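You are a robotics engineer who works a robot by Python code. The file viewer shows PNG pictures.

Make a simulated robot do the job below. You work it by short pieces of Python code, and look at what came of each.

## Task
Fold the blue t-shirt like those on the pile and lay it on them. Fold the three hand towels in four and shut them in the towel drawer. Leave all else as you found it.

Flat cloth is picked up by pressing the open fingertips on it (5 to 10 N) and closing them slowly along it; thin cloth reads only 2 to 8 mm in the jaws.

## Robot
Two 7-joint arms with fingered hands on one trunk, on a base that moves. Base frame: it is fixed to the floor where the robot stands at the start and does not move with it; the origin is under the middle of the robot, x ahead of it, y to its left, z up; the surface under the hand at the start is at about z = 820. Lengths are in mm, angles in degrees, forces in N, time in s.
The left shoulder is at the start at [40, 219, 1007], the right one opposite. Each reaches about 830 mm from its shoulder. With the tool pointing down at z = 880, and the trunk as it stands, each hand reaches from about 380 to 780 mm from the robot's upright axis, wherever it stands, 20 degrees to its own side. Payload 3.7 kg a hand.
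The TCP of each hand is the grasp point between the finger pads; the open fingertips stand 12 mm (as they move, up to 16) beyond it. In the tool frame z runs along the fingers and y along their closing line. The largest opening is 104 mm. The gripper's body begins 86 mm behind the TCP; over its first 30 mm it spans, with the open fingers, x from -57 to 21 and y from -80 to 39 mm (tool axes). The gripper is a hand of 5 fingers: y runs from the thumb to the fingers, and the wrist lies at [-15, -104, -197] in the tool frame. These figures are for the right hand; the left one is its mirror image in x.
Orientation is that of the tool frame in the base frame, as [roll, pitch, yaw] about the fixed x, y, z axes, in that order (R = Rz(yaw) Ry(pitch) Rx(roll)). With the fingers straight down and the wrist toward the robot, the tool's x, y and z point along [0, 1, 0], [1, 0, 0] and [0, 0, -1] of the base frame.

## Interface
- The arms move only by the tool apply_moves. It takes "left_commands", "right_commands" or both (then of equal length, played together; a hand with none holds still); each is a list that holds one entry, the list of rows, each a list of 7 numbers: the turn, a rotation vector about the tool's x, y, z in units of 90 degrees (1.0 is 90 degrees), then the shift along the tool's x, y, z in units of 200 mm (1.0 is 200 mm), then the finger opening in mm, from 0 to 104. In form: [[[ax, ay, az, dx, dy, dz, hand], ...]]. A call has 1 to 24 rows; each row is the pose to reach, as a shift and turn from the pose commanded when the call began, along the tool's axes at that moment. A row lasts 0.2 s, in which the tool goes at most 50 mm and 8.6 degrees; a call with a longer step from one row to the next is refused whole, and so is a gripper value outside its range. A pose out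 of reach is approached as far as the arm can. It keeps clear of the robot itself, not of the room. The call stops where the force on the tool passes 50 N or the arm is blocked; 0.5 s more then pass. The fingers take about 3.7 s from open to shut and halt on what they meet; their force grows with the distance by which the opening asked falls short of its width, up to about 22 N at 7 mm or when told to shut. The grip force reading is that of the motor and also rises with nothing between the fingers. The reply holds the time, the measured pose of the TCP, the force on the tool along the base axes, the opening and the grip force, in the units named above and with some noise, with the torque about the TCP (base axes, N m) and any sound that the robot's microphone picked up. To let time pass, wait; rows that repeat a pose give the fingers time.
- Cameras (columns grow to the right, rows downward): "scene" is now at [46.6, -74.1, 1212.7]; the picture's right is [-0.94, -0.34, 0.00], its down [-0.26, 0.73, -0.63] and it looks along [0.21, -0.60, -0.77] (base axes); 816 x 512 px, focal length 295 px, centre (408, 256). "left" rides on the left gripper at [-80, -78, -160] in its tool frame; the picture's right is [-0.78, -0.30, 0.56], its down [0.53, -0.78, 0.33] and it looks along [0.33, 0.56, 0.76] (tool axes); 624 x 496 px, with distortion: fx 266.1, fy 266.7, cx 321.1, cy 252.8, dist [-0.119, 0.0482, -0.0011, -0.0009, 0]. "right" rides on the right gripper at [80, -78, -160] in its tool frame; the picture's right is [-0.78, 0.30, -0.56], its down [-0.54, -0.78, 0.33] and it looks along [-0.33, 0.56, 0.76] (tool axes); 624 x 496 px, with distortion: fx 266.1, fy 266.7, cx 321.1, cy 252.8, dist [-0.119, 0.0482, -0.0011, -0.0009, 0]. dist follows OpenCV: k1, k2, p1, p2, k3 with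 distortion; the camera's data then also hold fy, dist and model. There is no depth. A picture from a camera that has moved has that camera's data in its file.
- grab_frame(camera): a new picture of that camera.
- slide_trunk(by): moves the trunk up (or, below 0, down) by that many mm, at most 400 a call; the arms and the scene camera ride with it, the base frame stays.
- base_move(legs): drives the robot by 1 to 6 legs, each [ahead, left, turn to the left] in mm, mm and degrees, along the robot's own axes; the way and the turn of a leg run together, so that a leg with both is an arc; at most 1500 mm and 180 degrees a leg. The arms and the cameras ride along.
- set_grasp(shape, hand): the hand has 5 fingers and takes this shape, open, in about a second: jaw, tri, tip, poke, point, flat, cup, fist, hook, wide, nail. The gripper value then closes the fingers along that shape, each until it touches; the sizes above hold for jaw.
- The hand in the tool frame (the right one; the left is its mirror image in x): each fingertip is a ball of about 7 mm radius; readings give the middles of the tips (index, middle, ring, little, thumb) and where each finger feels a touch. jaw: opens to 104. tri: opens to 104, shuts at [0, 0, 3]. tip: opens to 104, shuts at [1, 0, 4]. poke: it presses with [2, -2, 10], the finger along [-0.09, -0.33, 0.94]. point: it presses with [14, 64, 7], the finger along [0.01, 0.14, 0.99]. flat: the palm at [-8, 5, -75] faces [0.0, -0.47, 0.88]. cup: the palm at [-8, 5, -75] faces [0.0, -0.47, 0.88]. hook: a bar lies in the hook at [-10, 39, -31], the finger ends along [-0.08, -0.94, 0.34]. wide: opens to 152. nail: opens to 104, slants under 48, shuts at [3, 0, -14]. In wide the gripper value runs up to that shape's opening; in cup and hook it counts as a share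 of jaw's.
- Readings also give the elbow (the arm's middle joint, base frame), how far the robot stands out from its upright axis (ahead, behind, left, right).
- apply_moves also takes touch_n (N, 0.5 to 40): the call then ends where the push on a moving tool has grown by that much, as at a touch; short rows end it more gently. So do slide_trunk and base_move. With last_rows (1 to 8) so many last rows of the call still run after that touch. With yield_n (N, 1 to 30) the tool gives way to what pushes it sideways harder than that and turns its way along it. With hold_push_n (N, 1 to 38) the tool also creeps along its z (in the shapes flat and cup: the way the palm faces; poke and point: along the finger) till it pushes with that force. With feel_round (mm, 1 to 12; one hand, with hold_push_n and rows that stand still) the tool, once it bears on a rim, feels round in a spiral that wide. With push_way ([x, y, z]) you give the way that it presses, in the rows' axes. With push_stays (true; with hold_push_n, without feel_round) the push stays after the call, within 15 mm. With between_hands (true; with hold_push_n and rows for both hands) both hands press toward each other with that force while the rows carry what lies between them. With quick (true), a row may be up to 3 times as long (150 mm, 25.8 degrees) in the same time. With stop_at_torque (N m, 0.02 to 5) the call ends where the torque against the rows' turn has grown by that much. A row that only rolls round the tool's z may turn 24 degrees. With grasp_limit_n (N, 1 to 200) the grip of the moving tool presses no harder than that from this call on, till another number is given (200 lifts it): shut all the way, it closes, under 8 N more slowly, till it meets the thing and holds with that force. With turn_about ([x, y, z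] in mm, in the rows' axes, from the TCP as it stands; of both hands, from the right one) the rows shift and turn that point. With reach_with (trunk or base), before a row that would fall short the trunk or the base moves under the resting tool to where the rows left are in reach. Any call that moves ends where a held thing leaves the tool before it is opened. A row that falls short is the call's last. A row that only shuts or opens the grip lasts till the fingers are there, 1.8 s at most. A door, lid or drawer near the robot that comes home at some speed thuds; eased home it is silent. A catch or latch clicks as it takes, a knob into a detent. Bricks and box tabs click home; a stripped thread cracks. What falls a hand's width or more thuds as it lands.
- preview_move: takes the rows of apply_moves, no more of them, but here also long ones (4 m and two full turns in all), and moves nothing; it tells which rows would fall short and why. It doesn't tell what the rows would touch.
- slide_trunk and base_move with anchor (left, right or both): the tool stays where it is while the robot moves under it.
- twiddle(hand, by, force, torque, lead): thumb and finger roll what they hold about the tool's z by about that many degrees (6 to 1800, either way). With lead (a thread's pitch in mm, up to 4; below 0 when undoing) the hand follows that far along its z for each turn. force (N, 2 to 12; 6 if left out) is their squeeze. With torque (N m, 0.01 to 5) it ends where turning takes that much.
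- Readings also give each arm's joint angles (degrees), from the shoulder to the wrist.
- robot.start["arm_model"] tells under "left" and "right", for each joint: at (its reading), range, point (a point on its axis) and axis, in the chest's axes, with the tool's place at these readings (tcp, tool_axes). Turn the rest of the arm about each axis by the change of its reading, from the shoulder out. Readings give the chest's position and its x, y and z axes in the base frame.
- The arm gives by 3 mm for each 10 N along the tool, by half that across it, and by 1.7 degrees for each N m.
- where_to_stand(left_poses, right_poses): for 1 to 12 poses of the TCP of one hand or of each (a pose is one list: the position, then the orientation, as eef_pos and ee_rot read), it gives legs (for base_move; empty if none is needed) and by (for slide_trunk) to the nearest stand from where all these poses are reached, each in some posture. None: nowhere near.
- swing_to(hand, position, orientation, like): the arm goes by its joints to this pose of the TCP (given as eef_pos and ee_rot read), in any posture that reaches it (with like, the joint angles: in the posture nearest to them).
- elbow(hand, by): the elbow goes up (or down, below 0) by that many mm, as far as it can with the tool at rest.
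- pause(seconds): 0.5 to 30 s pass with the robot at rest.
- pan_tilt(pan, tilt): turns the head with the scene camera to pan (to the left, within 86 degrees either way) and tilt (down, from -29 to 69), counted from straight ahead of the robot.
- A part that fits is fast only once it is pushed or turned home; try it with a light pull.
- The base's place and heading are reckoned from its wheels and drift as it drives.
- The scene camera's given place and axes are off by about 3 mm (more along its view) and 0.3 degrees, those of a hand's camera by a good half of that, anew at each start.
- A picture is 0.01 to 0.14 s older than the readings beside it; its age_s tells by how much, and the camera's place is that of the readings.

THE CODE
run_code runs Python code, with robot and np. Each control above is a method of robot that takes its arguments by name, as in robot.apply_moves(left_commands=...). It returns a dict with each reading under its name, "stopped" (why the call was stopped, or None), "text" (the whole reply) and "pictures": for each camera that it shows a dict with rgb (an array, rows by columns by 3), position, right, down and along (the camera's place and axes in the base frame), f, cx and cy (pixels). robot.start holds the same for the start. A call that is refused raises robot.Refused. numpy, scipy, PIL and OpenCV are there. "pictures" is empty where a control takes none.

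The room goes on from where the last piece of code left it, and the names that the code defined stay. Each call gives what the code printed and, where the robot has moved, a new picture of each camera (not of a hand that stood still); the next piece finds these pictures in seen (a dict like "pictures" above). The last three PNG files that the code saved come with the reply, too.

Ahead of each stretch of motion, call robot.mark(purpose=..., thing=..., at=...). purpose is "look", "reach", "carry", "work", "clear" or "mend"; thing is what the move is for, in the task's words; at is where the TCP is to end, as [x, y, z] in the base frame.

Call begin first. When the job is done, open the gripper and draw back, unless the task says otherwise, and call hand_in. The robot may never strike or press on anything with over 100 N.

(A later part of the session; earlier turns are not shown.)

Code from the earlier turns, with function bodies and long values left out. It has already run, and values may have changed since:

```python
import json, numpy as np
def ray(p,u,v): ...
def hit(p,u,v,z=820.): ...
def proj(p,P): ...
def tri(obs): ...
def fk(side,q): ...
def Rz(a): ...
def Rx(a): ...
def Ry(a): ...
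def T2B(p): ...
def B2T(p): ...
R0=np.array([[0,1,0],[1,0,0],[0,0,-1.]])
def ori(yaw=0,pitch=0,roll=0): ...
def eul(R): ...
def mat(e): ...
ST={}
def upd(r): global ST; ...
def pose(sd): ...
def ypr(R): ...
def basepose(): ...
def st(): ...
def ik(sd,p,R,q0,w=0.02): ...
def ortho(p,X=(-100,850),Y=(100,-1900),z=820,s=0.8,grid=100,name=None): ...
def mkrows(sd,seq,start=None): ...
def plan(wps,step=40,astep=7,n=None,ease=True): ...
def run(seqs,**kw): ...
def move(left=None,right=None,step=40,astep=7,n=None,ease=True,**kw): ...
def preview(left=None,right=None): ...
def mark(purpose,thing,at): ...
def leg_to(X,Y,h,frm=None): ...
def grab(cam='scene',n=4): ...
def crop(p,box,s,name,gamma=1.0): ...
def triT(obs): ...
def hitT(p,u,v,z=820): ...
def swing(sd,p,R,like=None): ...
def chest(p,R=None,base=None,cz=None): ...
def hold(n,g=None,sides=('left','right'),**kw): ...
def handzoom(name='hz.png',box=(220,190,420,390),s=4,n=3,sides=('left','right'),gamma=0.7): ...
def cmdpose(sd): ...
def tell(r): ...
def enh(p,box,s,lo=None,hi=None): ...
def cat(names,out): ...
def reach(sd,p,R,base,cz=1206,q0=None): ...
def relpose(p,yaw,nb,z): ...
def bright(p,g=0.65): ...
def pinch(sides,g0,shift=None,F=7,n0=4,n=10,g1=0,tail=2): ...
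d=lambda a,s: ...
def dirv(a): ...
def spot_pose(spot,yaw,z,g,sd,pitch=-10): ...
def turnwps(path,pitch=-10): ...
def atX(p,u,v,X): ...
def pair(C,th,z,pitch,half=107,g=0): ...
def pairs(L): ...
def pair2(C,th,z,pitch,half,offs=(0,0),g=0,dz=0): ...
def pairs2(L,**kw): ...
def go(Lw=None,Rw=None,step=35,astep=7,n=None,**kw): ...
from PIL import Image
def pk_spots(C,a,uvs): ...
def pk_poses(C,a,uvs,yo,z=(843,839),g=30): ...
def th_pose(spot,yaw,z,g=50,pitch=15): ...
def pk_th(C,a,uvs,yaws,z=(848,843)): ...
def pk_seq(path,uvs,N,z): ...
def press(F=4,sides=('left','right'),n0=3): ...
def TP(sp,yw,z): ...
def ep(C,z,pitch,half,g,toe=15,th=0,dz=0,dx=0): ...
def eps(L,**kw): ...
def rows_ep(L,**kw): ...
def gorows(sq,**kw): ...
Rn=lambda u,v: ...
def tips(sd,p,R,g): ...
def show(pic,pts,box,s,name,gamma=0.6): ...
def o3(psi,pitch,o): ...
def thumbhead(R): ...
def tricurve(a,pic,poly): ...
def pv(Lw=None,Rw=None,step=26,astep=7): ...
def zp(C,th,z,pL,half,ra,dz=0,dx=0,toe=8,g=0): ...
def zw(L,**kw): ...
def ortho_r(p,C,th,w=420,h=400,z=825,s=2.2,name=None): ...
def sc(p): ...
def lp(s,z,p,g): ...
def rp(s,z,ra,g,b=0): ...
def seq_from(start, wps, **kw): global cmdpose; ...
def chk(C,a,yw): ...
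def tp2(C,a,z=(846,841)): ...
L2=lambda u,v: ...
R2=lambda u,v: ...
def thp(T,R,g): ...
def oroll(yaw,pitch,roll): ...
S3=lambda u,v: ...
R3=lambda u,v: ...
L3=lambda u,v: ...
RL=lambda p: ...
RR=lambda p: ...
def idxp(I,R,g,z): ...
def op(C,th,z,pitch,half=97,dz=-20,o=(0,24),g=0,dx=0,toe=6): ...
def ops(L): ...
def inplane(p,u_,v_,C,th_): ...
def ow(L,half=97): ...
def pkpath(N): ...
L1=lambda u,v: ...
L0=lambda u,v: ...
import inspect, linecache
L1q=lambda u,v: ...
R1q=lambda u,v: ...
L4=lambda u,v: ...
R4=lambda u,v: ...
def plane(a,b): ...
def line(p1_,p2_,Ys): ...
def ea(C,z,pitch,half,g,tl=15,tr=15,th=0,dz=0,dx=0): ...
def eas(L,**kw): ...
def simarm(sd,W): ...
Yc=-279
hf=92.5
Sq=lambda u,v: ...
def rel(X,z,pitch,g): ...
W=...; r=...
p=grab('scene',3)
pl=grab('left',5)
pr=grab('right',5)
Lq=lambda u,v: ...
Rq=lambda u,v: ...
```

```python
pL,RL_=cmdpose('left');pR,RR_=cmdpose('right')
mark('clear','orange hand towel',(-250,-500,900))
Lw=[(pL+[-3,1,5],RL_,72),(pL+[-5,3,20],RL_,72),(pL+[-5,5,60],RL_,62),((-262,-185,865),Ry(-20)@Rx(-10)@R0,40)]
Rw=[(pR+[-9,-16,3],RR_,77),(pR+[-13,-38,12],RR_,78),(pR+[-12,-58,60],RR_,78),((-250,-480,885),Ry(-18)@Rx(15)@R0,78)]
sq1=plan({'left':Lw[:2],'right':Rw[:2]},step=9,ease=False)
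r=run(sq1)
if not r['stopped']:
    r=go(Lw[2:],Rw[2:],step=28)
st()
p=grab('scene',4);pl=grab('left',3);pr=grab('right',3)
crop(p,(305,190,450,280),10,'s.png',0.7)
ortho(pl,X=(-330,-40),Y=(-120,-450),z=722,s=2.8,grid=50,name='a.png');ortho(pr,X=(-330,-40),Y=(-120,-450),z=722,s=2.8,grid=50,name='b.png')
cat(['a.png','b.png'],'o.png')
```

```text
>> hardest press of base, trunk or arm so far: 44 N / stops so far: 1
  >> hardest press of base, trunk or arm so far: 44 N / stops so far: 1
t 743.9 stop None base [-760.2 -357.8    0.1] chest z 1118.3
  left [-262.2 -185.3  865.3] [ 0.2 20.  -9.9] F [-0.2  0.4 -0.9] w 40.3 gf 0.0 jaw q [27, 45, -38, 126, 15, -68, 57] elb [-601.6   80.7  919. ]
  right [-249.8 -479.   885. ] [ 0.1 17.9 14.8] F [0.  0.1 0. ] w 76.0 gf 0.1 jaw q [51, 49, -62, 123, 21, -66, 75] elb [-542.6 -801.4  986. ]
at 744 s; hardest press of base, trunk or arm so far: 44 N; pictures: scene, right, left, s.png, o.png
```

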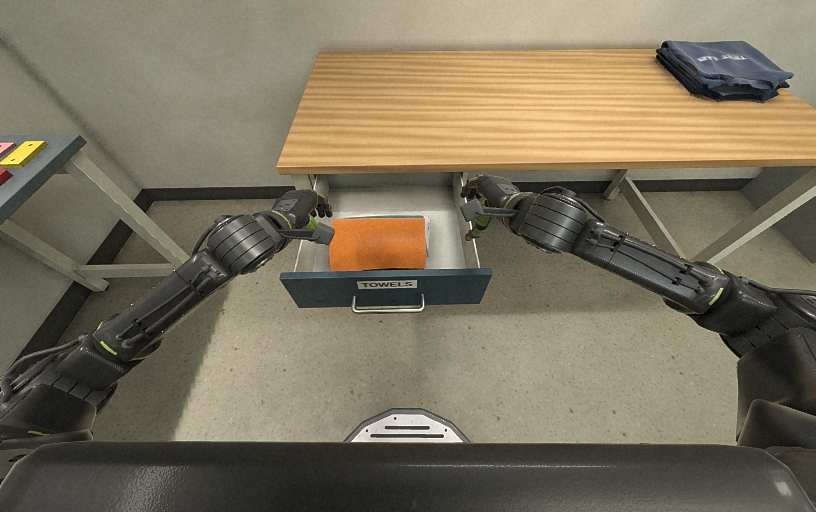

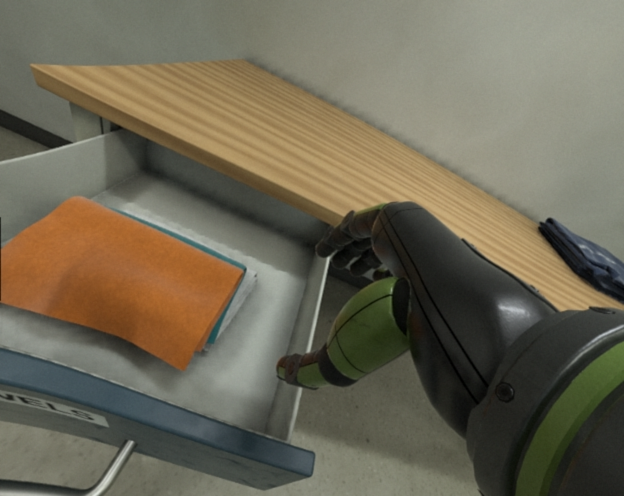

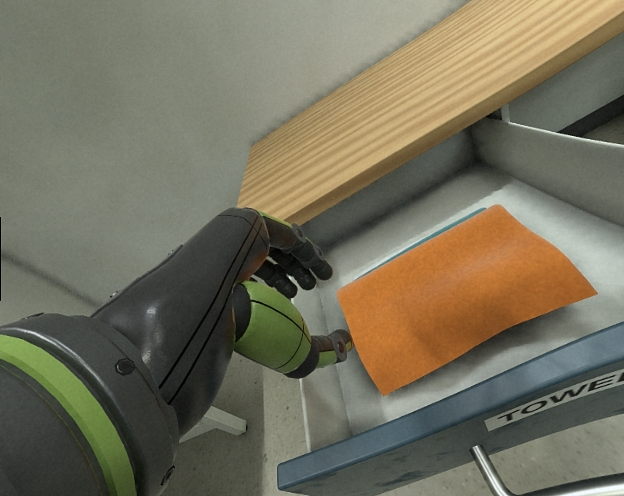

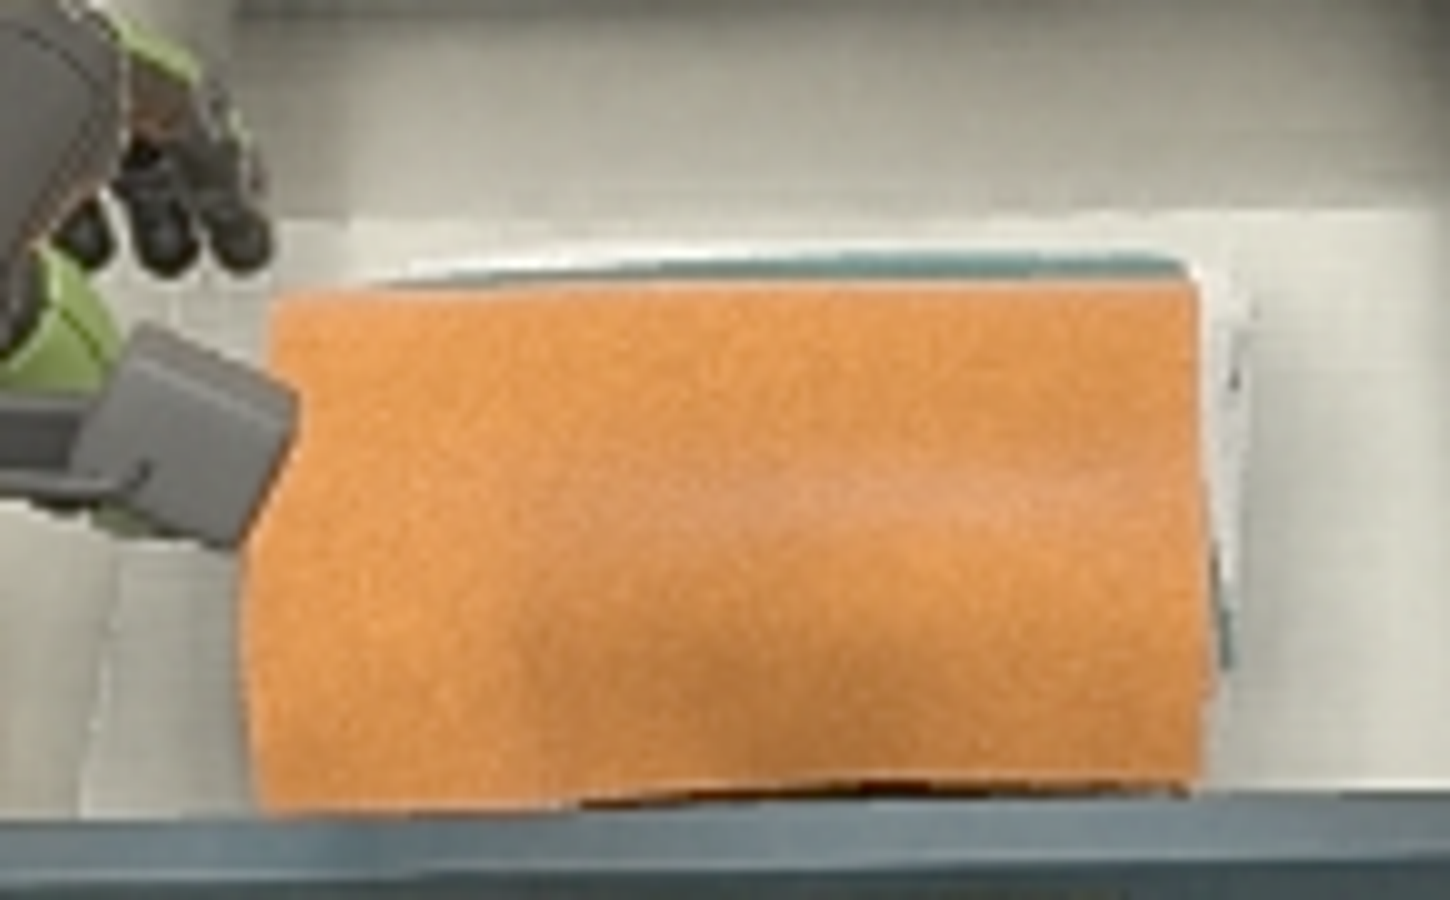

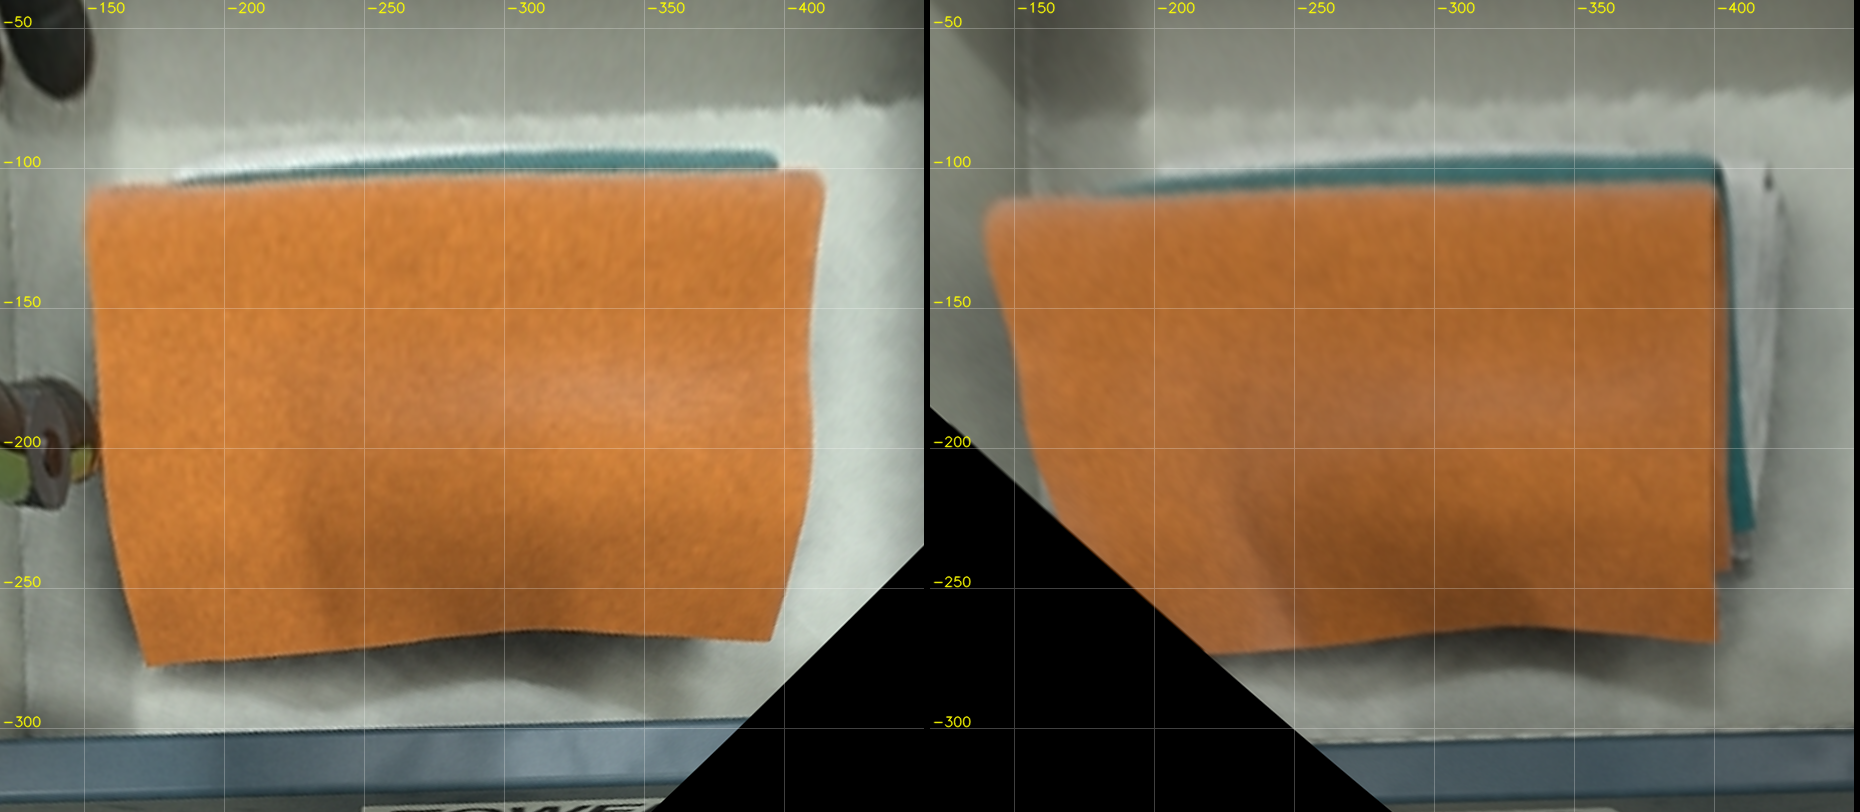

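```python
crop(pl,(320,190,624,410),3.2,'a.png',0.7);crop(pr,(0,180,304,400),3.2,'b.png',0.6);cat(['a.png','b.png'],'z.png')
Sq=lambda u,v:(p,305+u/10-.5,190+v/10-.5)
print('near right top',triT([(pl,598.5,293.5),(pr,184,371)]),triT([(pl,598.5,293.5),(pr,184,371),Sq(1200,777)]))
print('near left top',triT([(pl,384,396),Sq(262,818)]))
print('fold right',triT([(pl,499,205),(pr,243,268)]),'fold left',triT([(pl,338,293),(pr,76,196)]))
print('drawer side top',triT([(pl,486,117),(pr,331,257)]))
```

```text
near right top (array([-265.4, -400.4,  712.5]), array([0.3, 0.3])) (array([-266.1, -397.3,  718.9]), array([1.6, 4.4, 5.2]))
near left top (array([-284.9, -173.8,  735.7]), array([3., 3.]))
fold right (array([-123. , -401.4,  741.3]), array([2.6, 2.6])) fold left (array([-130.7, -158.1,  738.6]), array([0.5, 0.5]))
drawer side top (array([  13.7, -509.4,  758.4]), array([30.2, 30.2]))
at 744 s; hardest press of base, trunk or arm so far: 44 N; pictures: z.png
```

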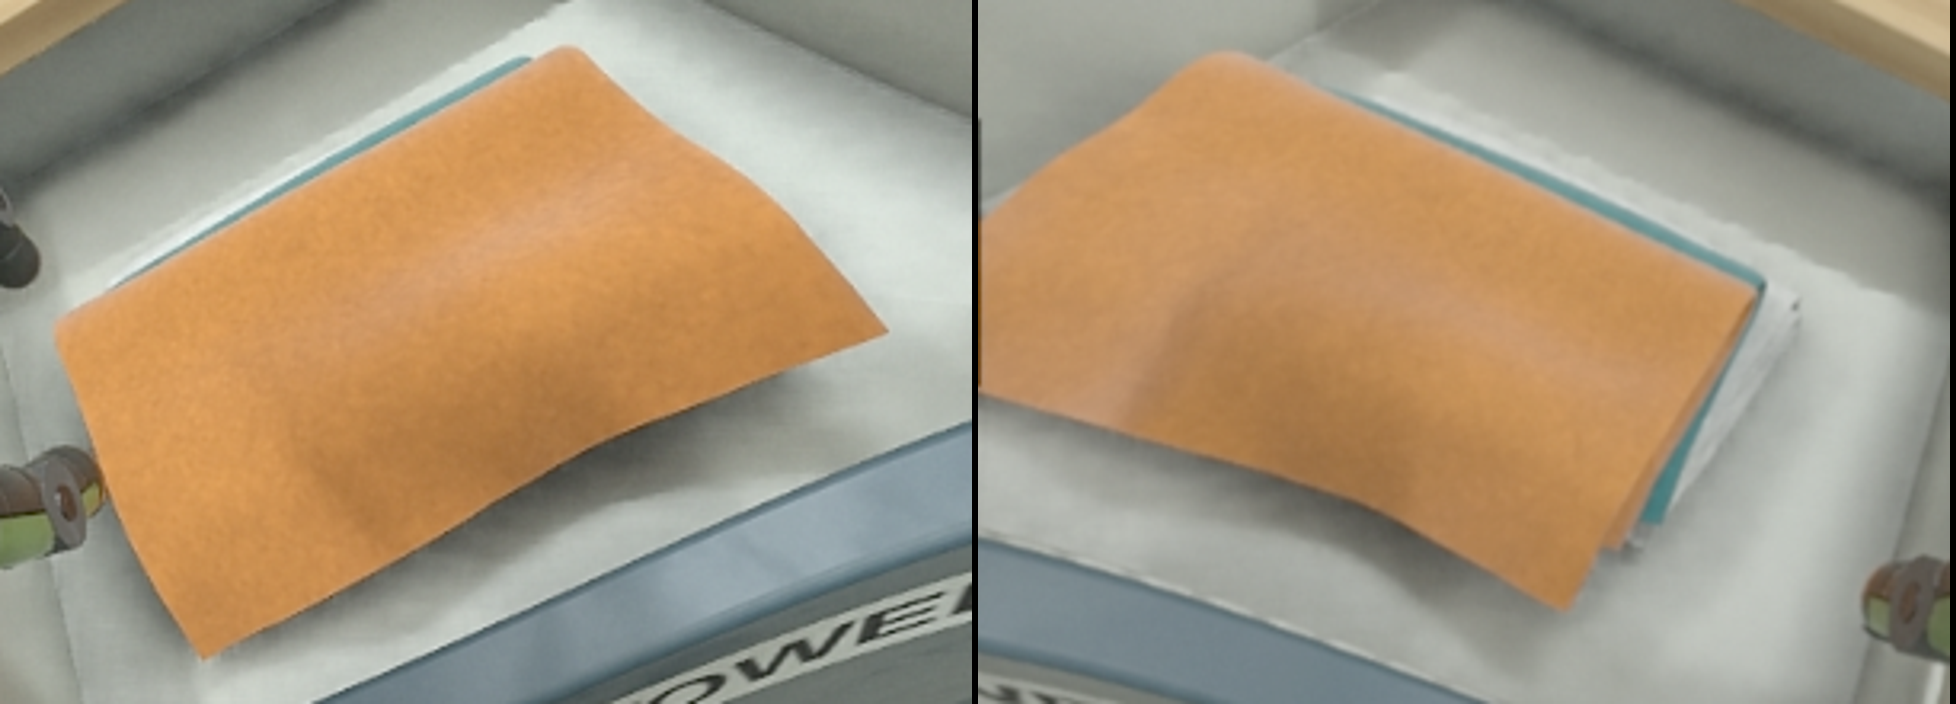

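```python
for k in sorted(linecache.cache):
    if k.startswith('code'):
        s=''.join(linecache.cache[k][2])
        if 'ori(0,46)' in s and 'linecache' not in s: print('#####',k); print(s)
print('front outer',hitT(p,280,278.7,789),hitT(p,492,274.5,789))
```

```text
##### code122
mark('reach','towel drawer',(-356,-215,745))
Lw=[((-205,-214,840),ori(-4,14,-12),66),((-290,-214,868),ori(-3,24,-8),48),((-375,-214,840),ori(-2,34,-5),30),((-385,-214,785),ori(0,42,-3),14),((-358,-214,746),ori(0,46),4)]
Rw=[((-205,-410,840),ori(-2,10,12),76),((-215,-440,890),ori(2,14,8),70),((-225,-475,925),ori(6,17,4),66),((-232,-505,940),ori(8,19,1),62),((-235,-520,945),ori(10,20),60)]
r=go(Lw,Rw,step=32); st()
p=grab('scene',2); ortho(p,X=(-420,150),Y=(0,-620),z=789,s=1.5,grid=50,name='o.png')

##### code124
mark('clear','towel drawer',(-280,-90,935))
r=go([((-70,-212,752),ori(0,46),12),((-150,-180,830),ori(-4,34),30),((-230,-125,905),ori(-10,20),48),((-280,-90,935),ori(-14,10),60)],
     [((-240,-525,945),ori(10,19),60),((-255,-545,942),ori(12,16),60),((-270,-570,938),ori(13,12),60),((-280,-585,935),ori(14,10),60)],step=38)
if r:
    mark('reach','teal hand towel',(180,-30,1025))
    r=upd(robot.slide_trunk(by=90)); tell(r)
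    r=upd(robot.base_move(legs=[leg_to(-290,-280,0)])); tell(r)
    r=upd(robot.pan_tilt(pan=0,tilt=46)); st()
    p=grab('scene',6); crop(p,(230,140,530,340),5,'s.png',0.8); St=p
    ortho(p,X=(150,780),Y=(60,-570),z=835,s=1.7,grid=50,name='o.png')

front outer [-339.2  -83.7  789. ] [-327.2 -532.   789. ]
at 744 s; hardest press of base, trunk or arm so far: 44 N; pictures: none, as the robot has not moved
```

```python
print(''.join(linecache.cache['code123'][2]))
mark('reach','towel drawer',(-358,-222,746))
Lw=[((-305,-205,868),ori(-2,26,-7),30),((-375,-218,840),ori(-1,35,-4),20),((-385,-222,785),ori(0,42,-2),10),((-358,-222,746),ori(0,46),4)]
Rw=[((-255,-505,905),ori(5,18,10),74),((-265,-540,922),ori(9,17,5),68),((-272,-565,932),ori(12,15,2),64),((-275,-575,935),ori(13,14),60)]
r=go(Lw,Rw,step=30); st()
```

```text
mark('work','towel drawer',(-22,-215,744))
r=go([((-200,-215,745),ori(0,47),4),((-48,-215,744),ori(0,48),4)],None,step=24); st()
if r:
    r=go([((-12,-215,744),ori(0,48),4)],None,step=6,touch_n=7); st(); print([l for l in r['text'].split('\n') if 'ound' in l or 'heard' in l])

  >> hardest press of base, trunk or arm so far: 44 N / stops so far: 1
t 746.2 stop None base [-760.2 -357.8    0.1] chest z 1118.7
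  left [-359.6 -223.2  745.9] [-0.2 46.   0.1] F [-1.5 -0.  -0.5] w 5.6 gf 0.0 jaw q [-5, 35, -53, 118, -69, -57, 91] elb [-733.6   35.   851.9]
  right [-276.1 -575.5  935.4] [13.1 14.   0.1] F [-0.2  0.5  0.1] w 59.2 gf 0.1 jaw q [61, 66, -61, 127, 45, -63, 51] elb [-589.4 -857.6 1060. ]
at 746 s; hardest press of base, trunk or arm so far: 44 N; pictures: scene, right, left
```

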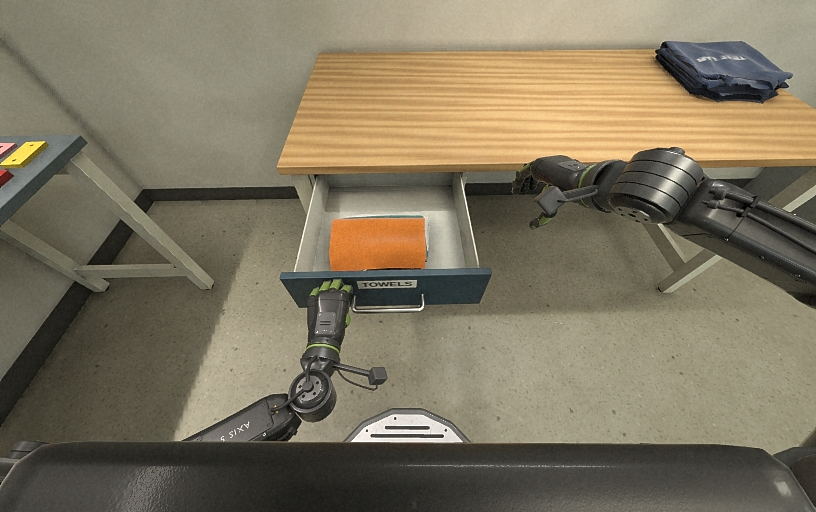

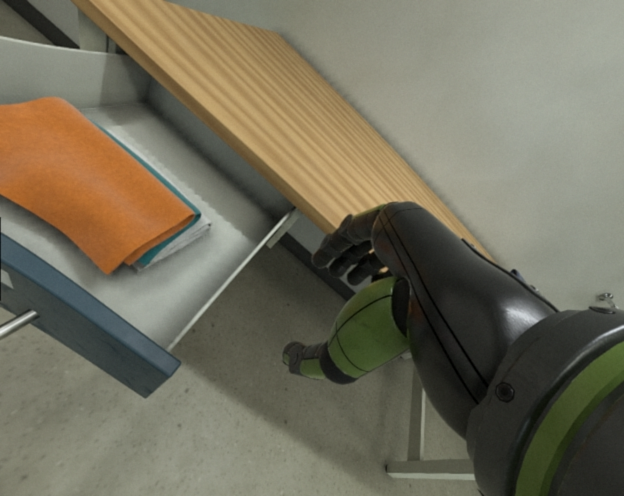

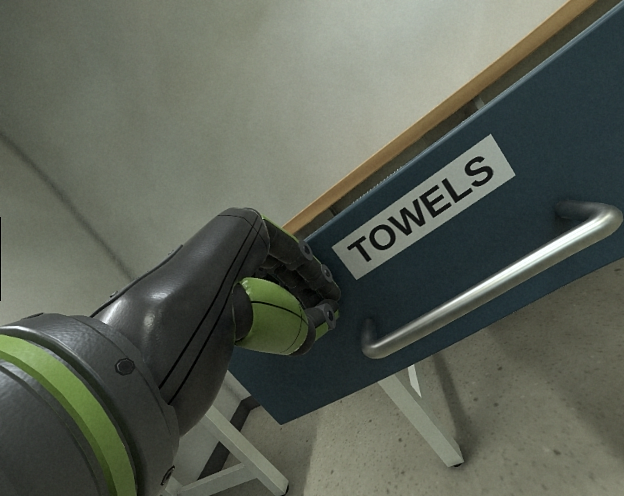

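```python
mark('work','towel drawer',(-22,-220,744))
xs=[-355,-345,-330,-311,-290,-268,-246,-224,-202,-181,-161,-143,-127,-113,-101,-91,-82,-75,-69,-64,-60]
sq={'left':[(np.array([x,-222+ (x+358)*0.024,746-2*(x+358)/300]),ori(0,46+2*(x+358)/300),4) for x in xs]}
print(robot.preview_move(left_commands=[mkrows('left',sq['left'])])['text'].split('\n')[0])
r=run(sq); st(); print([l for l in r['text'].split('\n') if 'ound' in l or 'heard' in l])
p=grab('scene',3); crop(p,(260,140,510,260),7,'s.png',0.7)
pr=grab('right',2); crop(pr,(0,60,330,330),4,'z.png',0.7)
```

```text
every row is in reach
  >> hardest press of base, trunk or arm so far: 44 N / stops so far: 1
t 750.9 stop None base [-760.2 -357.8    0.1] chest z 1118.1
  left [ -58.3 -214.3  744.1] [-0.1 47.8 -0.1] F [-3.4  0.1 -1. ] w 3.1 gf 0.1 jaw q [35, 14, -46, 59, -65, -29, 104] elb [-531.   -71.7  872.1]
  right [-274.8 -576.4  934.2] [13.2 13.9  0.2] F [-0.1  0.3  0. ] w 58.9 gf 0.1 jaw q [61, 67, -60, 128, 45, -63, 51] elb [-590.4 -858.1 1059.2]
[]
at 751 s; hardest press of base, trunk or arm so far: 44 N; pictures: scene, left, s.png, z.png
```

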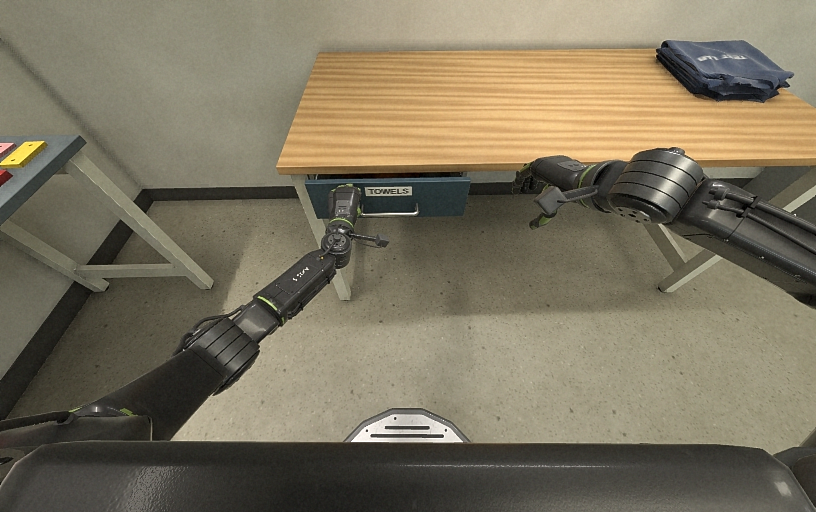

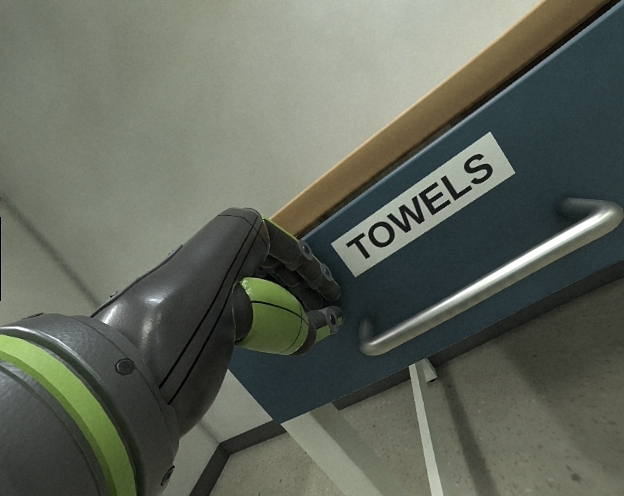

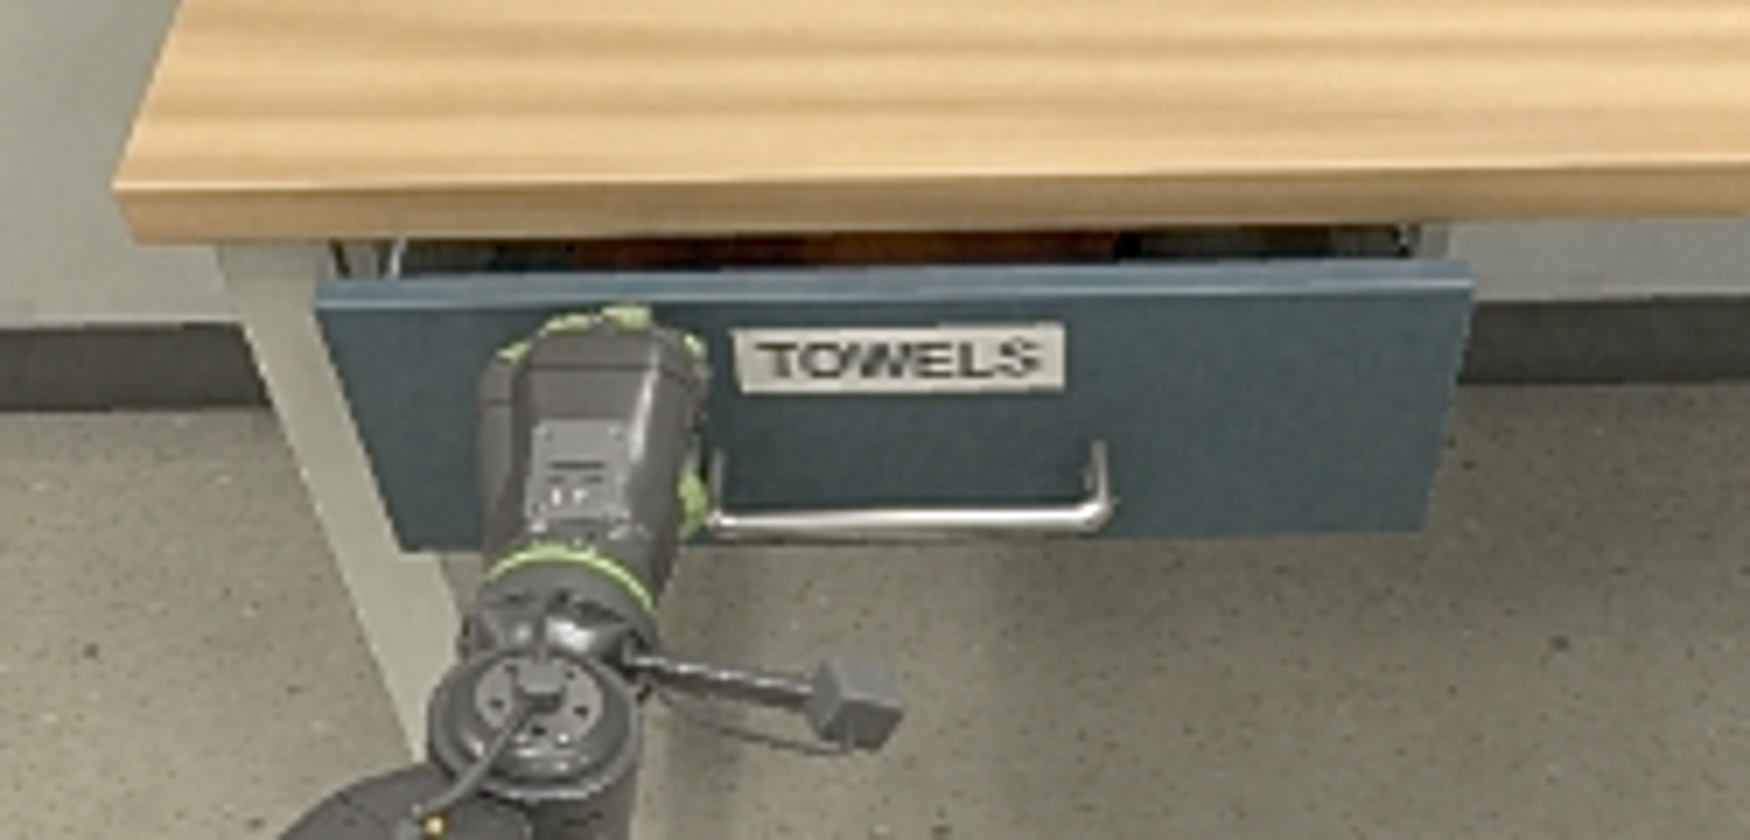

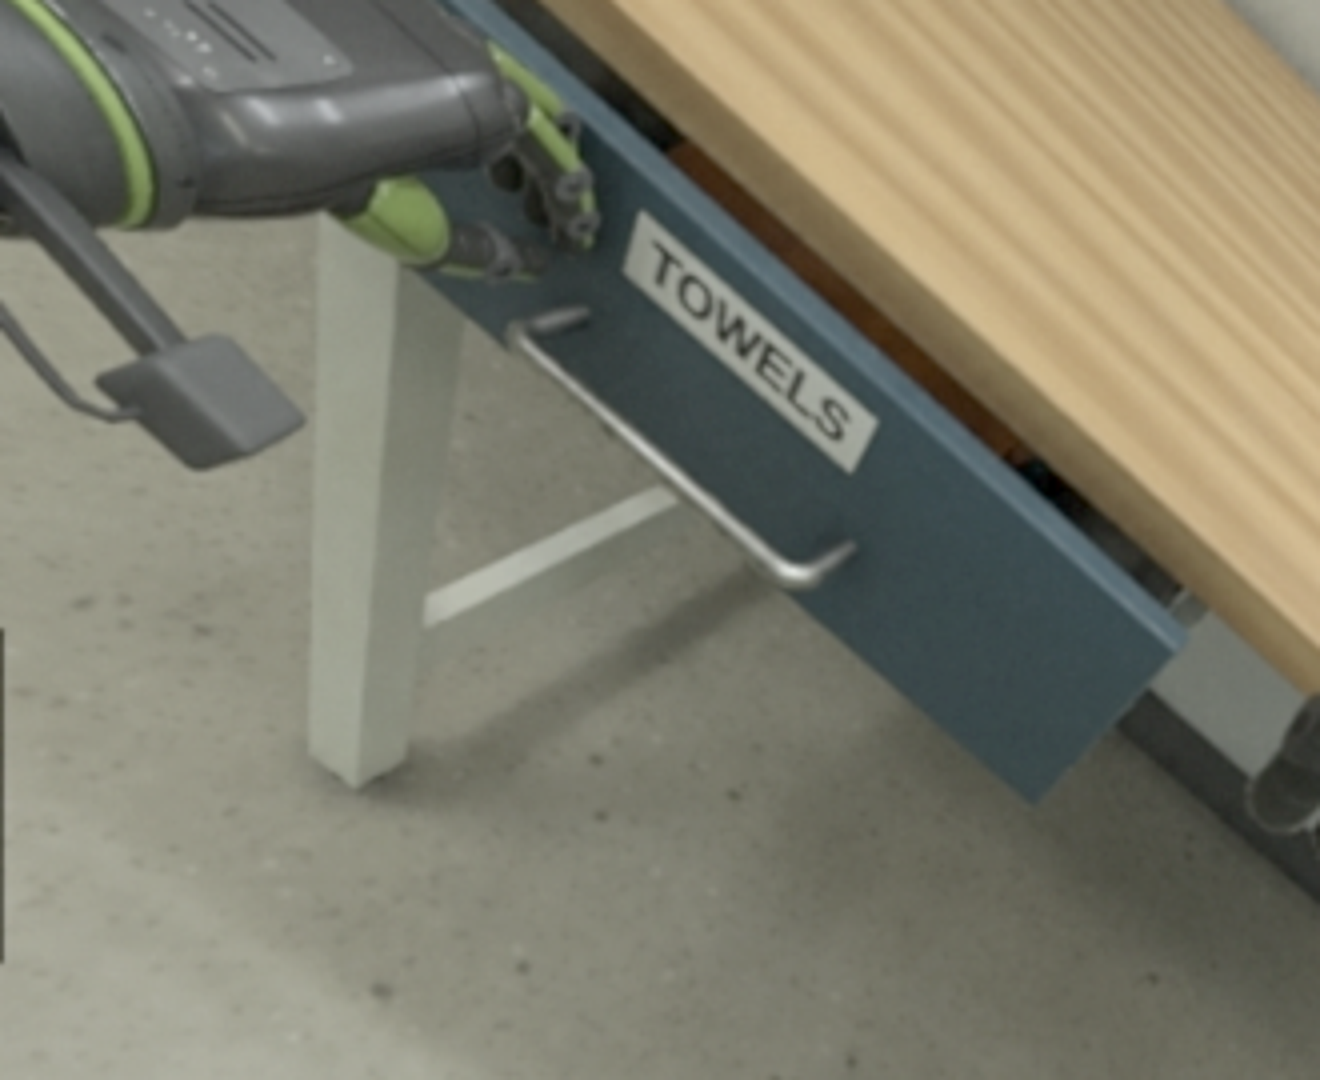

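```python
xs=[-56,-52,-48,-44,-40.5,-37.5,-35,-32.5,-30,-28,-26,-24,-22,-20,-18,-16,-14,-12,-10]
sq={'left':[(np.array([x,-214+(x+58)*0.024,744]),ori(0,48),4) for x in xs]}
r=run(sq,touch_n=7); st(); print([l for l in r['text'].split('\n') if 'ound' in l or 'heard' in l])
p=grab('scene',3); crop(p,(260,140,510,260),7,'s.png',0.7)
pr=grab('right',2); crop(pr,(0,60,330,330),4,'z.png',0.7)
```

```text
>> heard: thud / hardest press of base, trunk or arm so far: 44 N / stops so far: 1 / stopped in row 15 (left hand): the force on the tool changed by as much as was asked; the commanded pose now lies on the row's line, as far along as the tool got
STOPPED stopped in row 15 (left hand): the force on the tool changed by as much as was asked; the commanded pose now lies on the row's line, as far along as the tool got
t 754.4 stop stopped in row 15 (left hand): the force on the tool changed by as much as was asked; the commanded pose now lies on the row's line, as far along as the tool got base [-760.2 -357.8    0.1] chest z 1118.1
  left [ -24.9 -213.1  744.3] [ 0.3 48.6 -0.2] F [-6.1  1.6 -0.7] w 3.1 gf 0.0 jaw q [42, 10, -48, 45, -76, -26, 117] elb [-501.1  -96.4  891.9]
  right [-274.8 -575.9  934.3] [13.2 13.9  0.2] F [-0.1  0.2 -0.1] w 58.9 gf 0.1 jaw q [61, 67, -60, 127, 45, -63, 51] elb [-589.5 -857.5 1059. ]
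['heard: thud']
at 754 s; hardest press of base, trunk or arm so far: 44 N; pictures: scene, left, s.png, z.png
```

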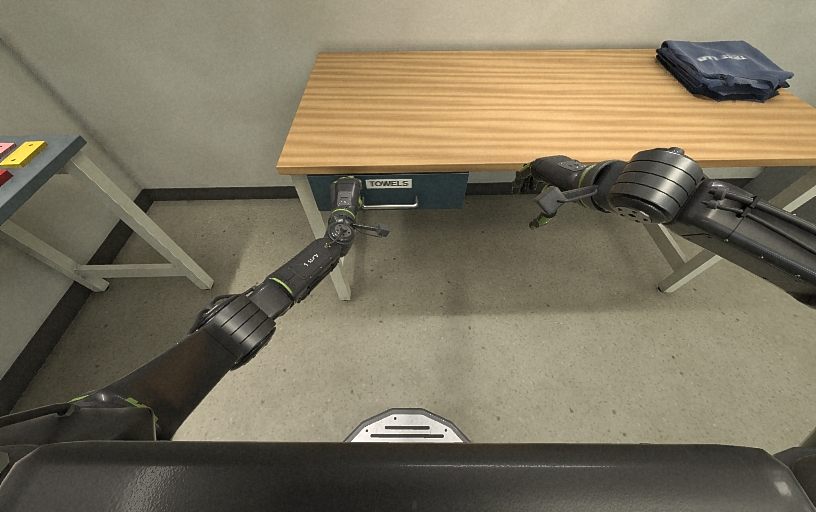

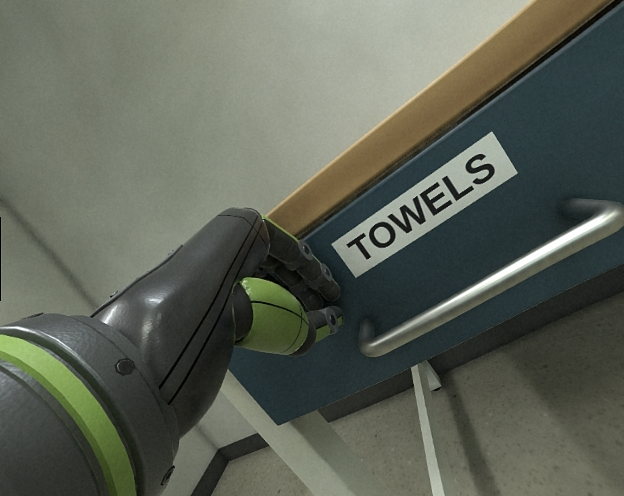

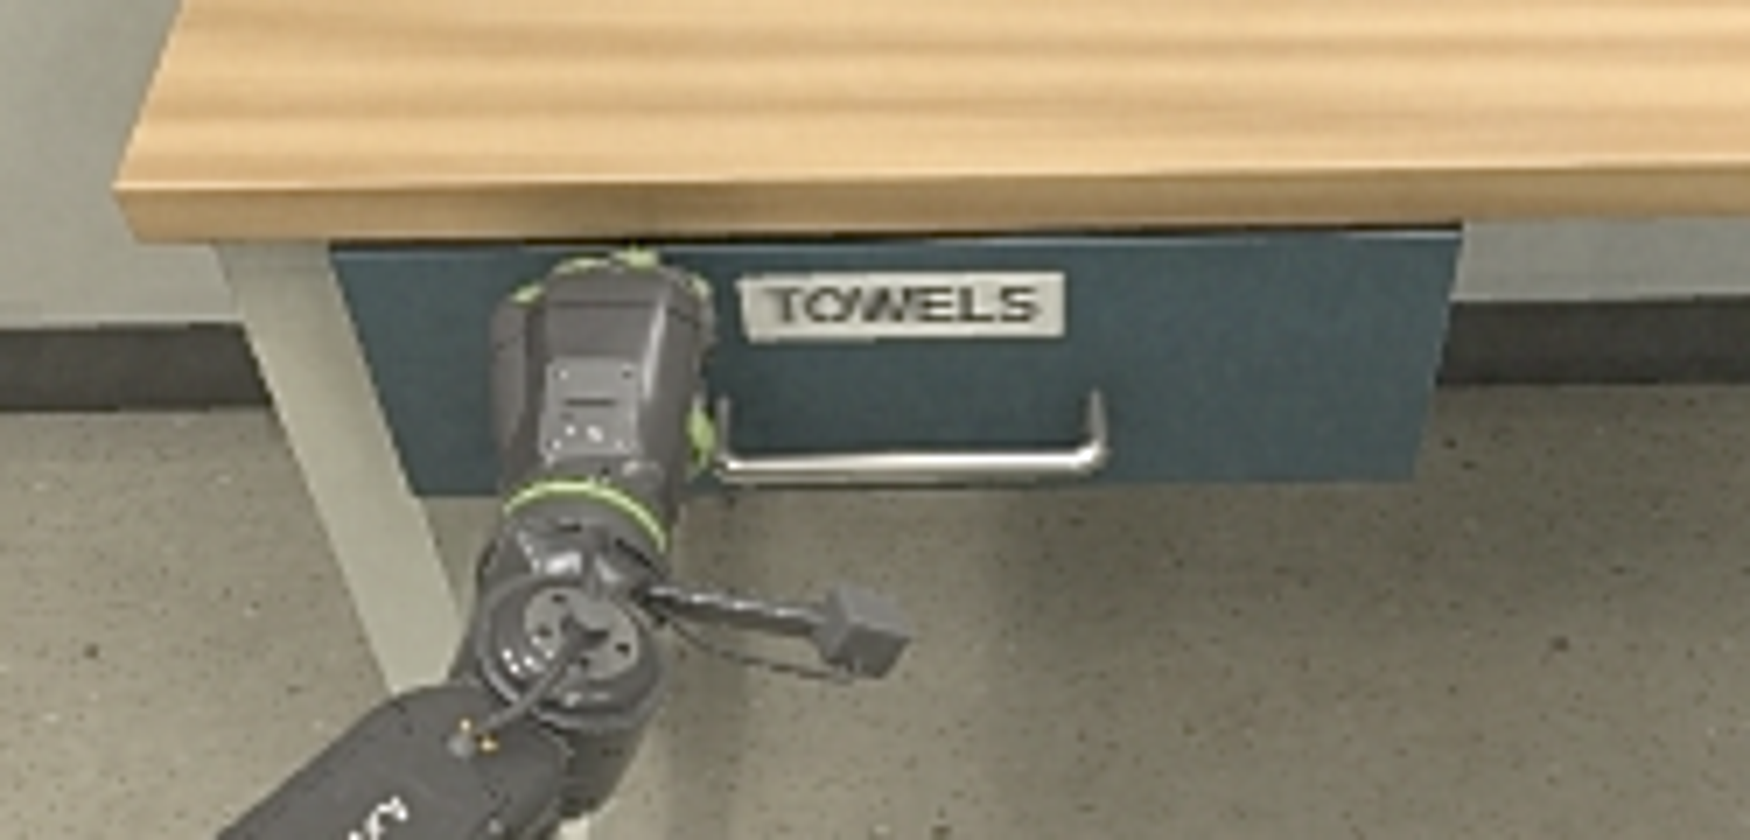

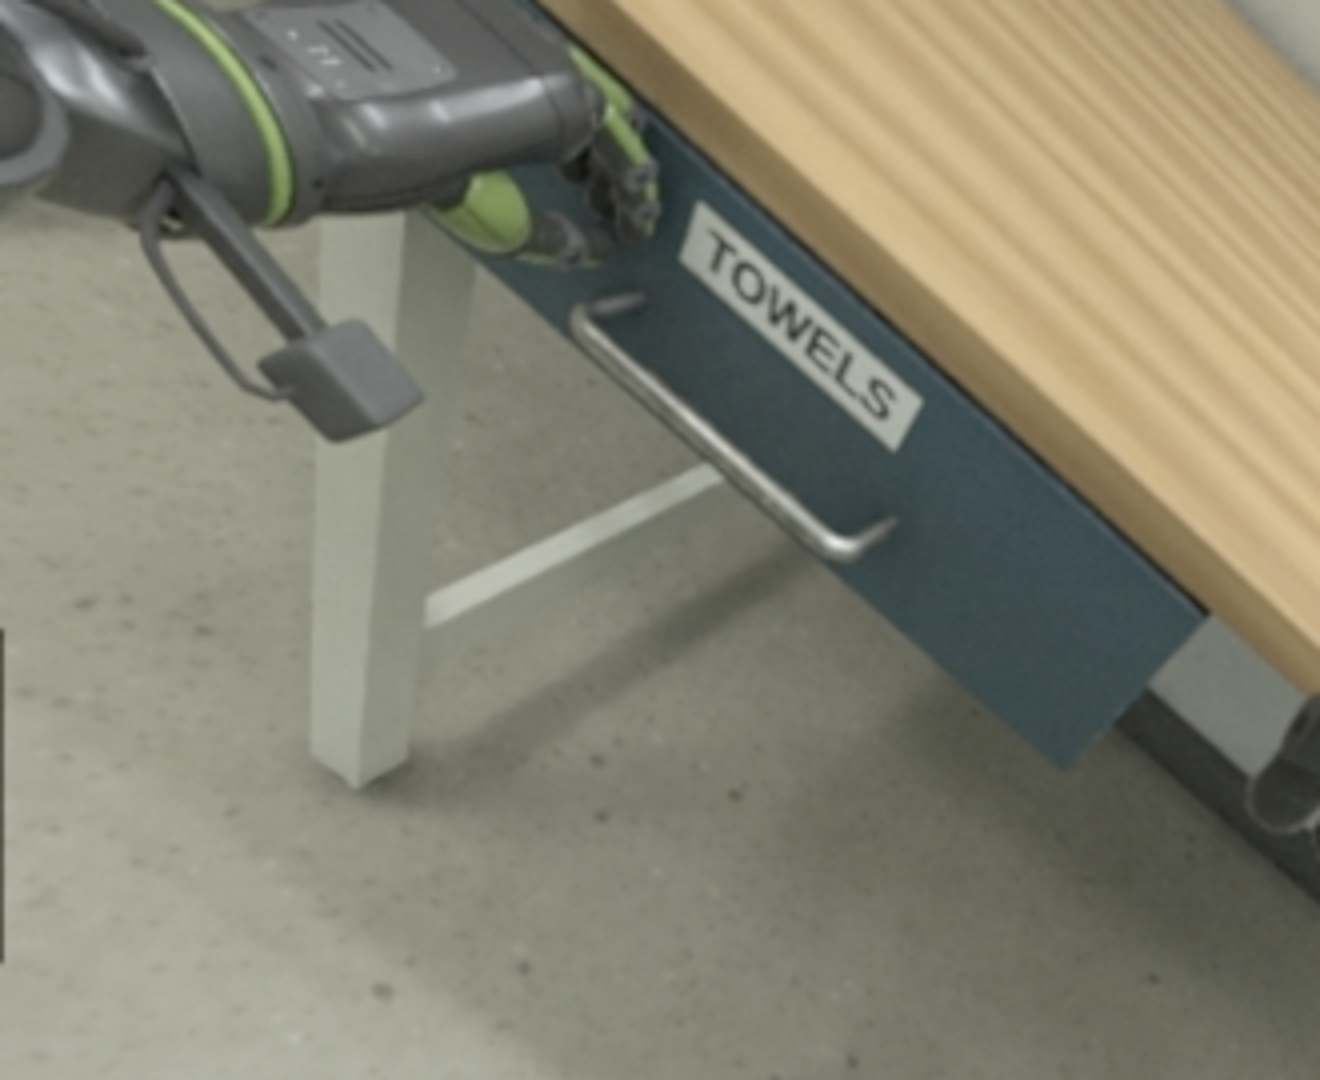

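```python
mark('clear','towel drawer',(-290,-140,925))
r=go([((-75,-212,750),ori(0,47),10),((-160,-192,815),ori(-4,36),36),((-240,-160,890),ori(-9,24),64),((-290,-140,925),ori(-13,15),85)],
     [((-276,-575,935),ori(13,14),62),((-280,-575,933),ori(13,14),70),((-286,-575,928),ori(13,15),78),((-290,-575,925),ori(13,15),85)],step=36)
st()
p=grab('scene',5); Image.fromarray(p['rgb']).resize((1632,1024),Image.BICUBIC).save('s.png'); crop(p,(630,20,816,120),9,'z.png',0.7)
print('drawer face top',hitT(p,307.5,176,789),hitT(p,468.5,173.5,789),'edge',hitT(p,307,166.3,821),hitT(p,470,163.5,821))
```

```text
>> hardest press of base, trunk or arm so far: 44 N / stops so far: 1
t 757.1 stop None base [-760.2 -357.8    0.1] chest z 1118.1
  left [-289.6 -139.9  926.9] [-13.2  14.7  -0.1] F [-0.1  0.4 -0.7] w 87.1 gf 0.1 jaw q [46, 63, -45, 131, 42, -68, 48] elb [-599.6  141.1 1020. ]
  right [-289.8 -574.9  925.3] [12.7 14.9 -0. ] F [0.  0.2 0. ] w 84.9 gf 0.0 jaw q [58, 69, -61, 131, 41, -62, 54] elb [-601.8 -862.2 1057.9]
drawer face top [ -6.4 -73.9 789. ] [   5.9 -521.1  789. ] edge [ -6.1 -81.3 821. ] [   7.4 -520.1  821. ]
at 757 s; hardest press of base, trunk or arm so far: 44 N; pictures: scene, right, left, s.png, z.png
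```

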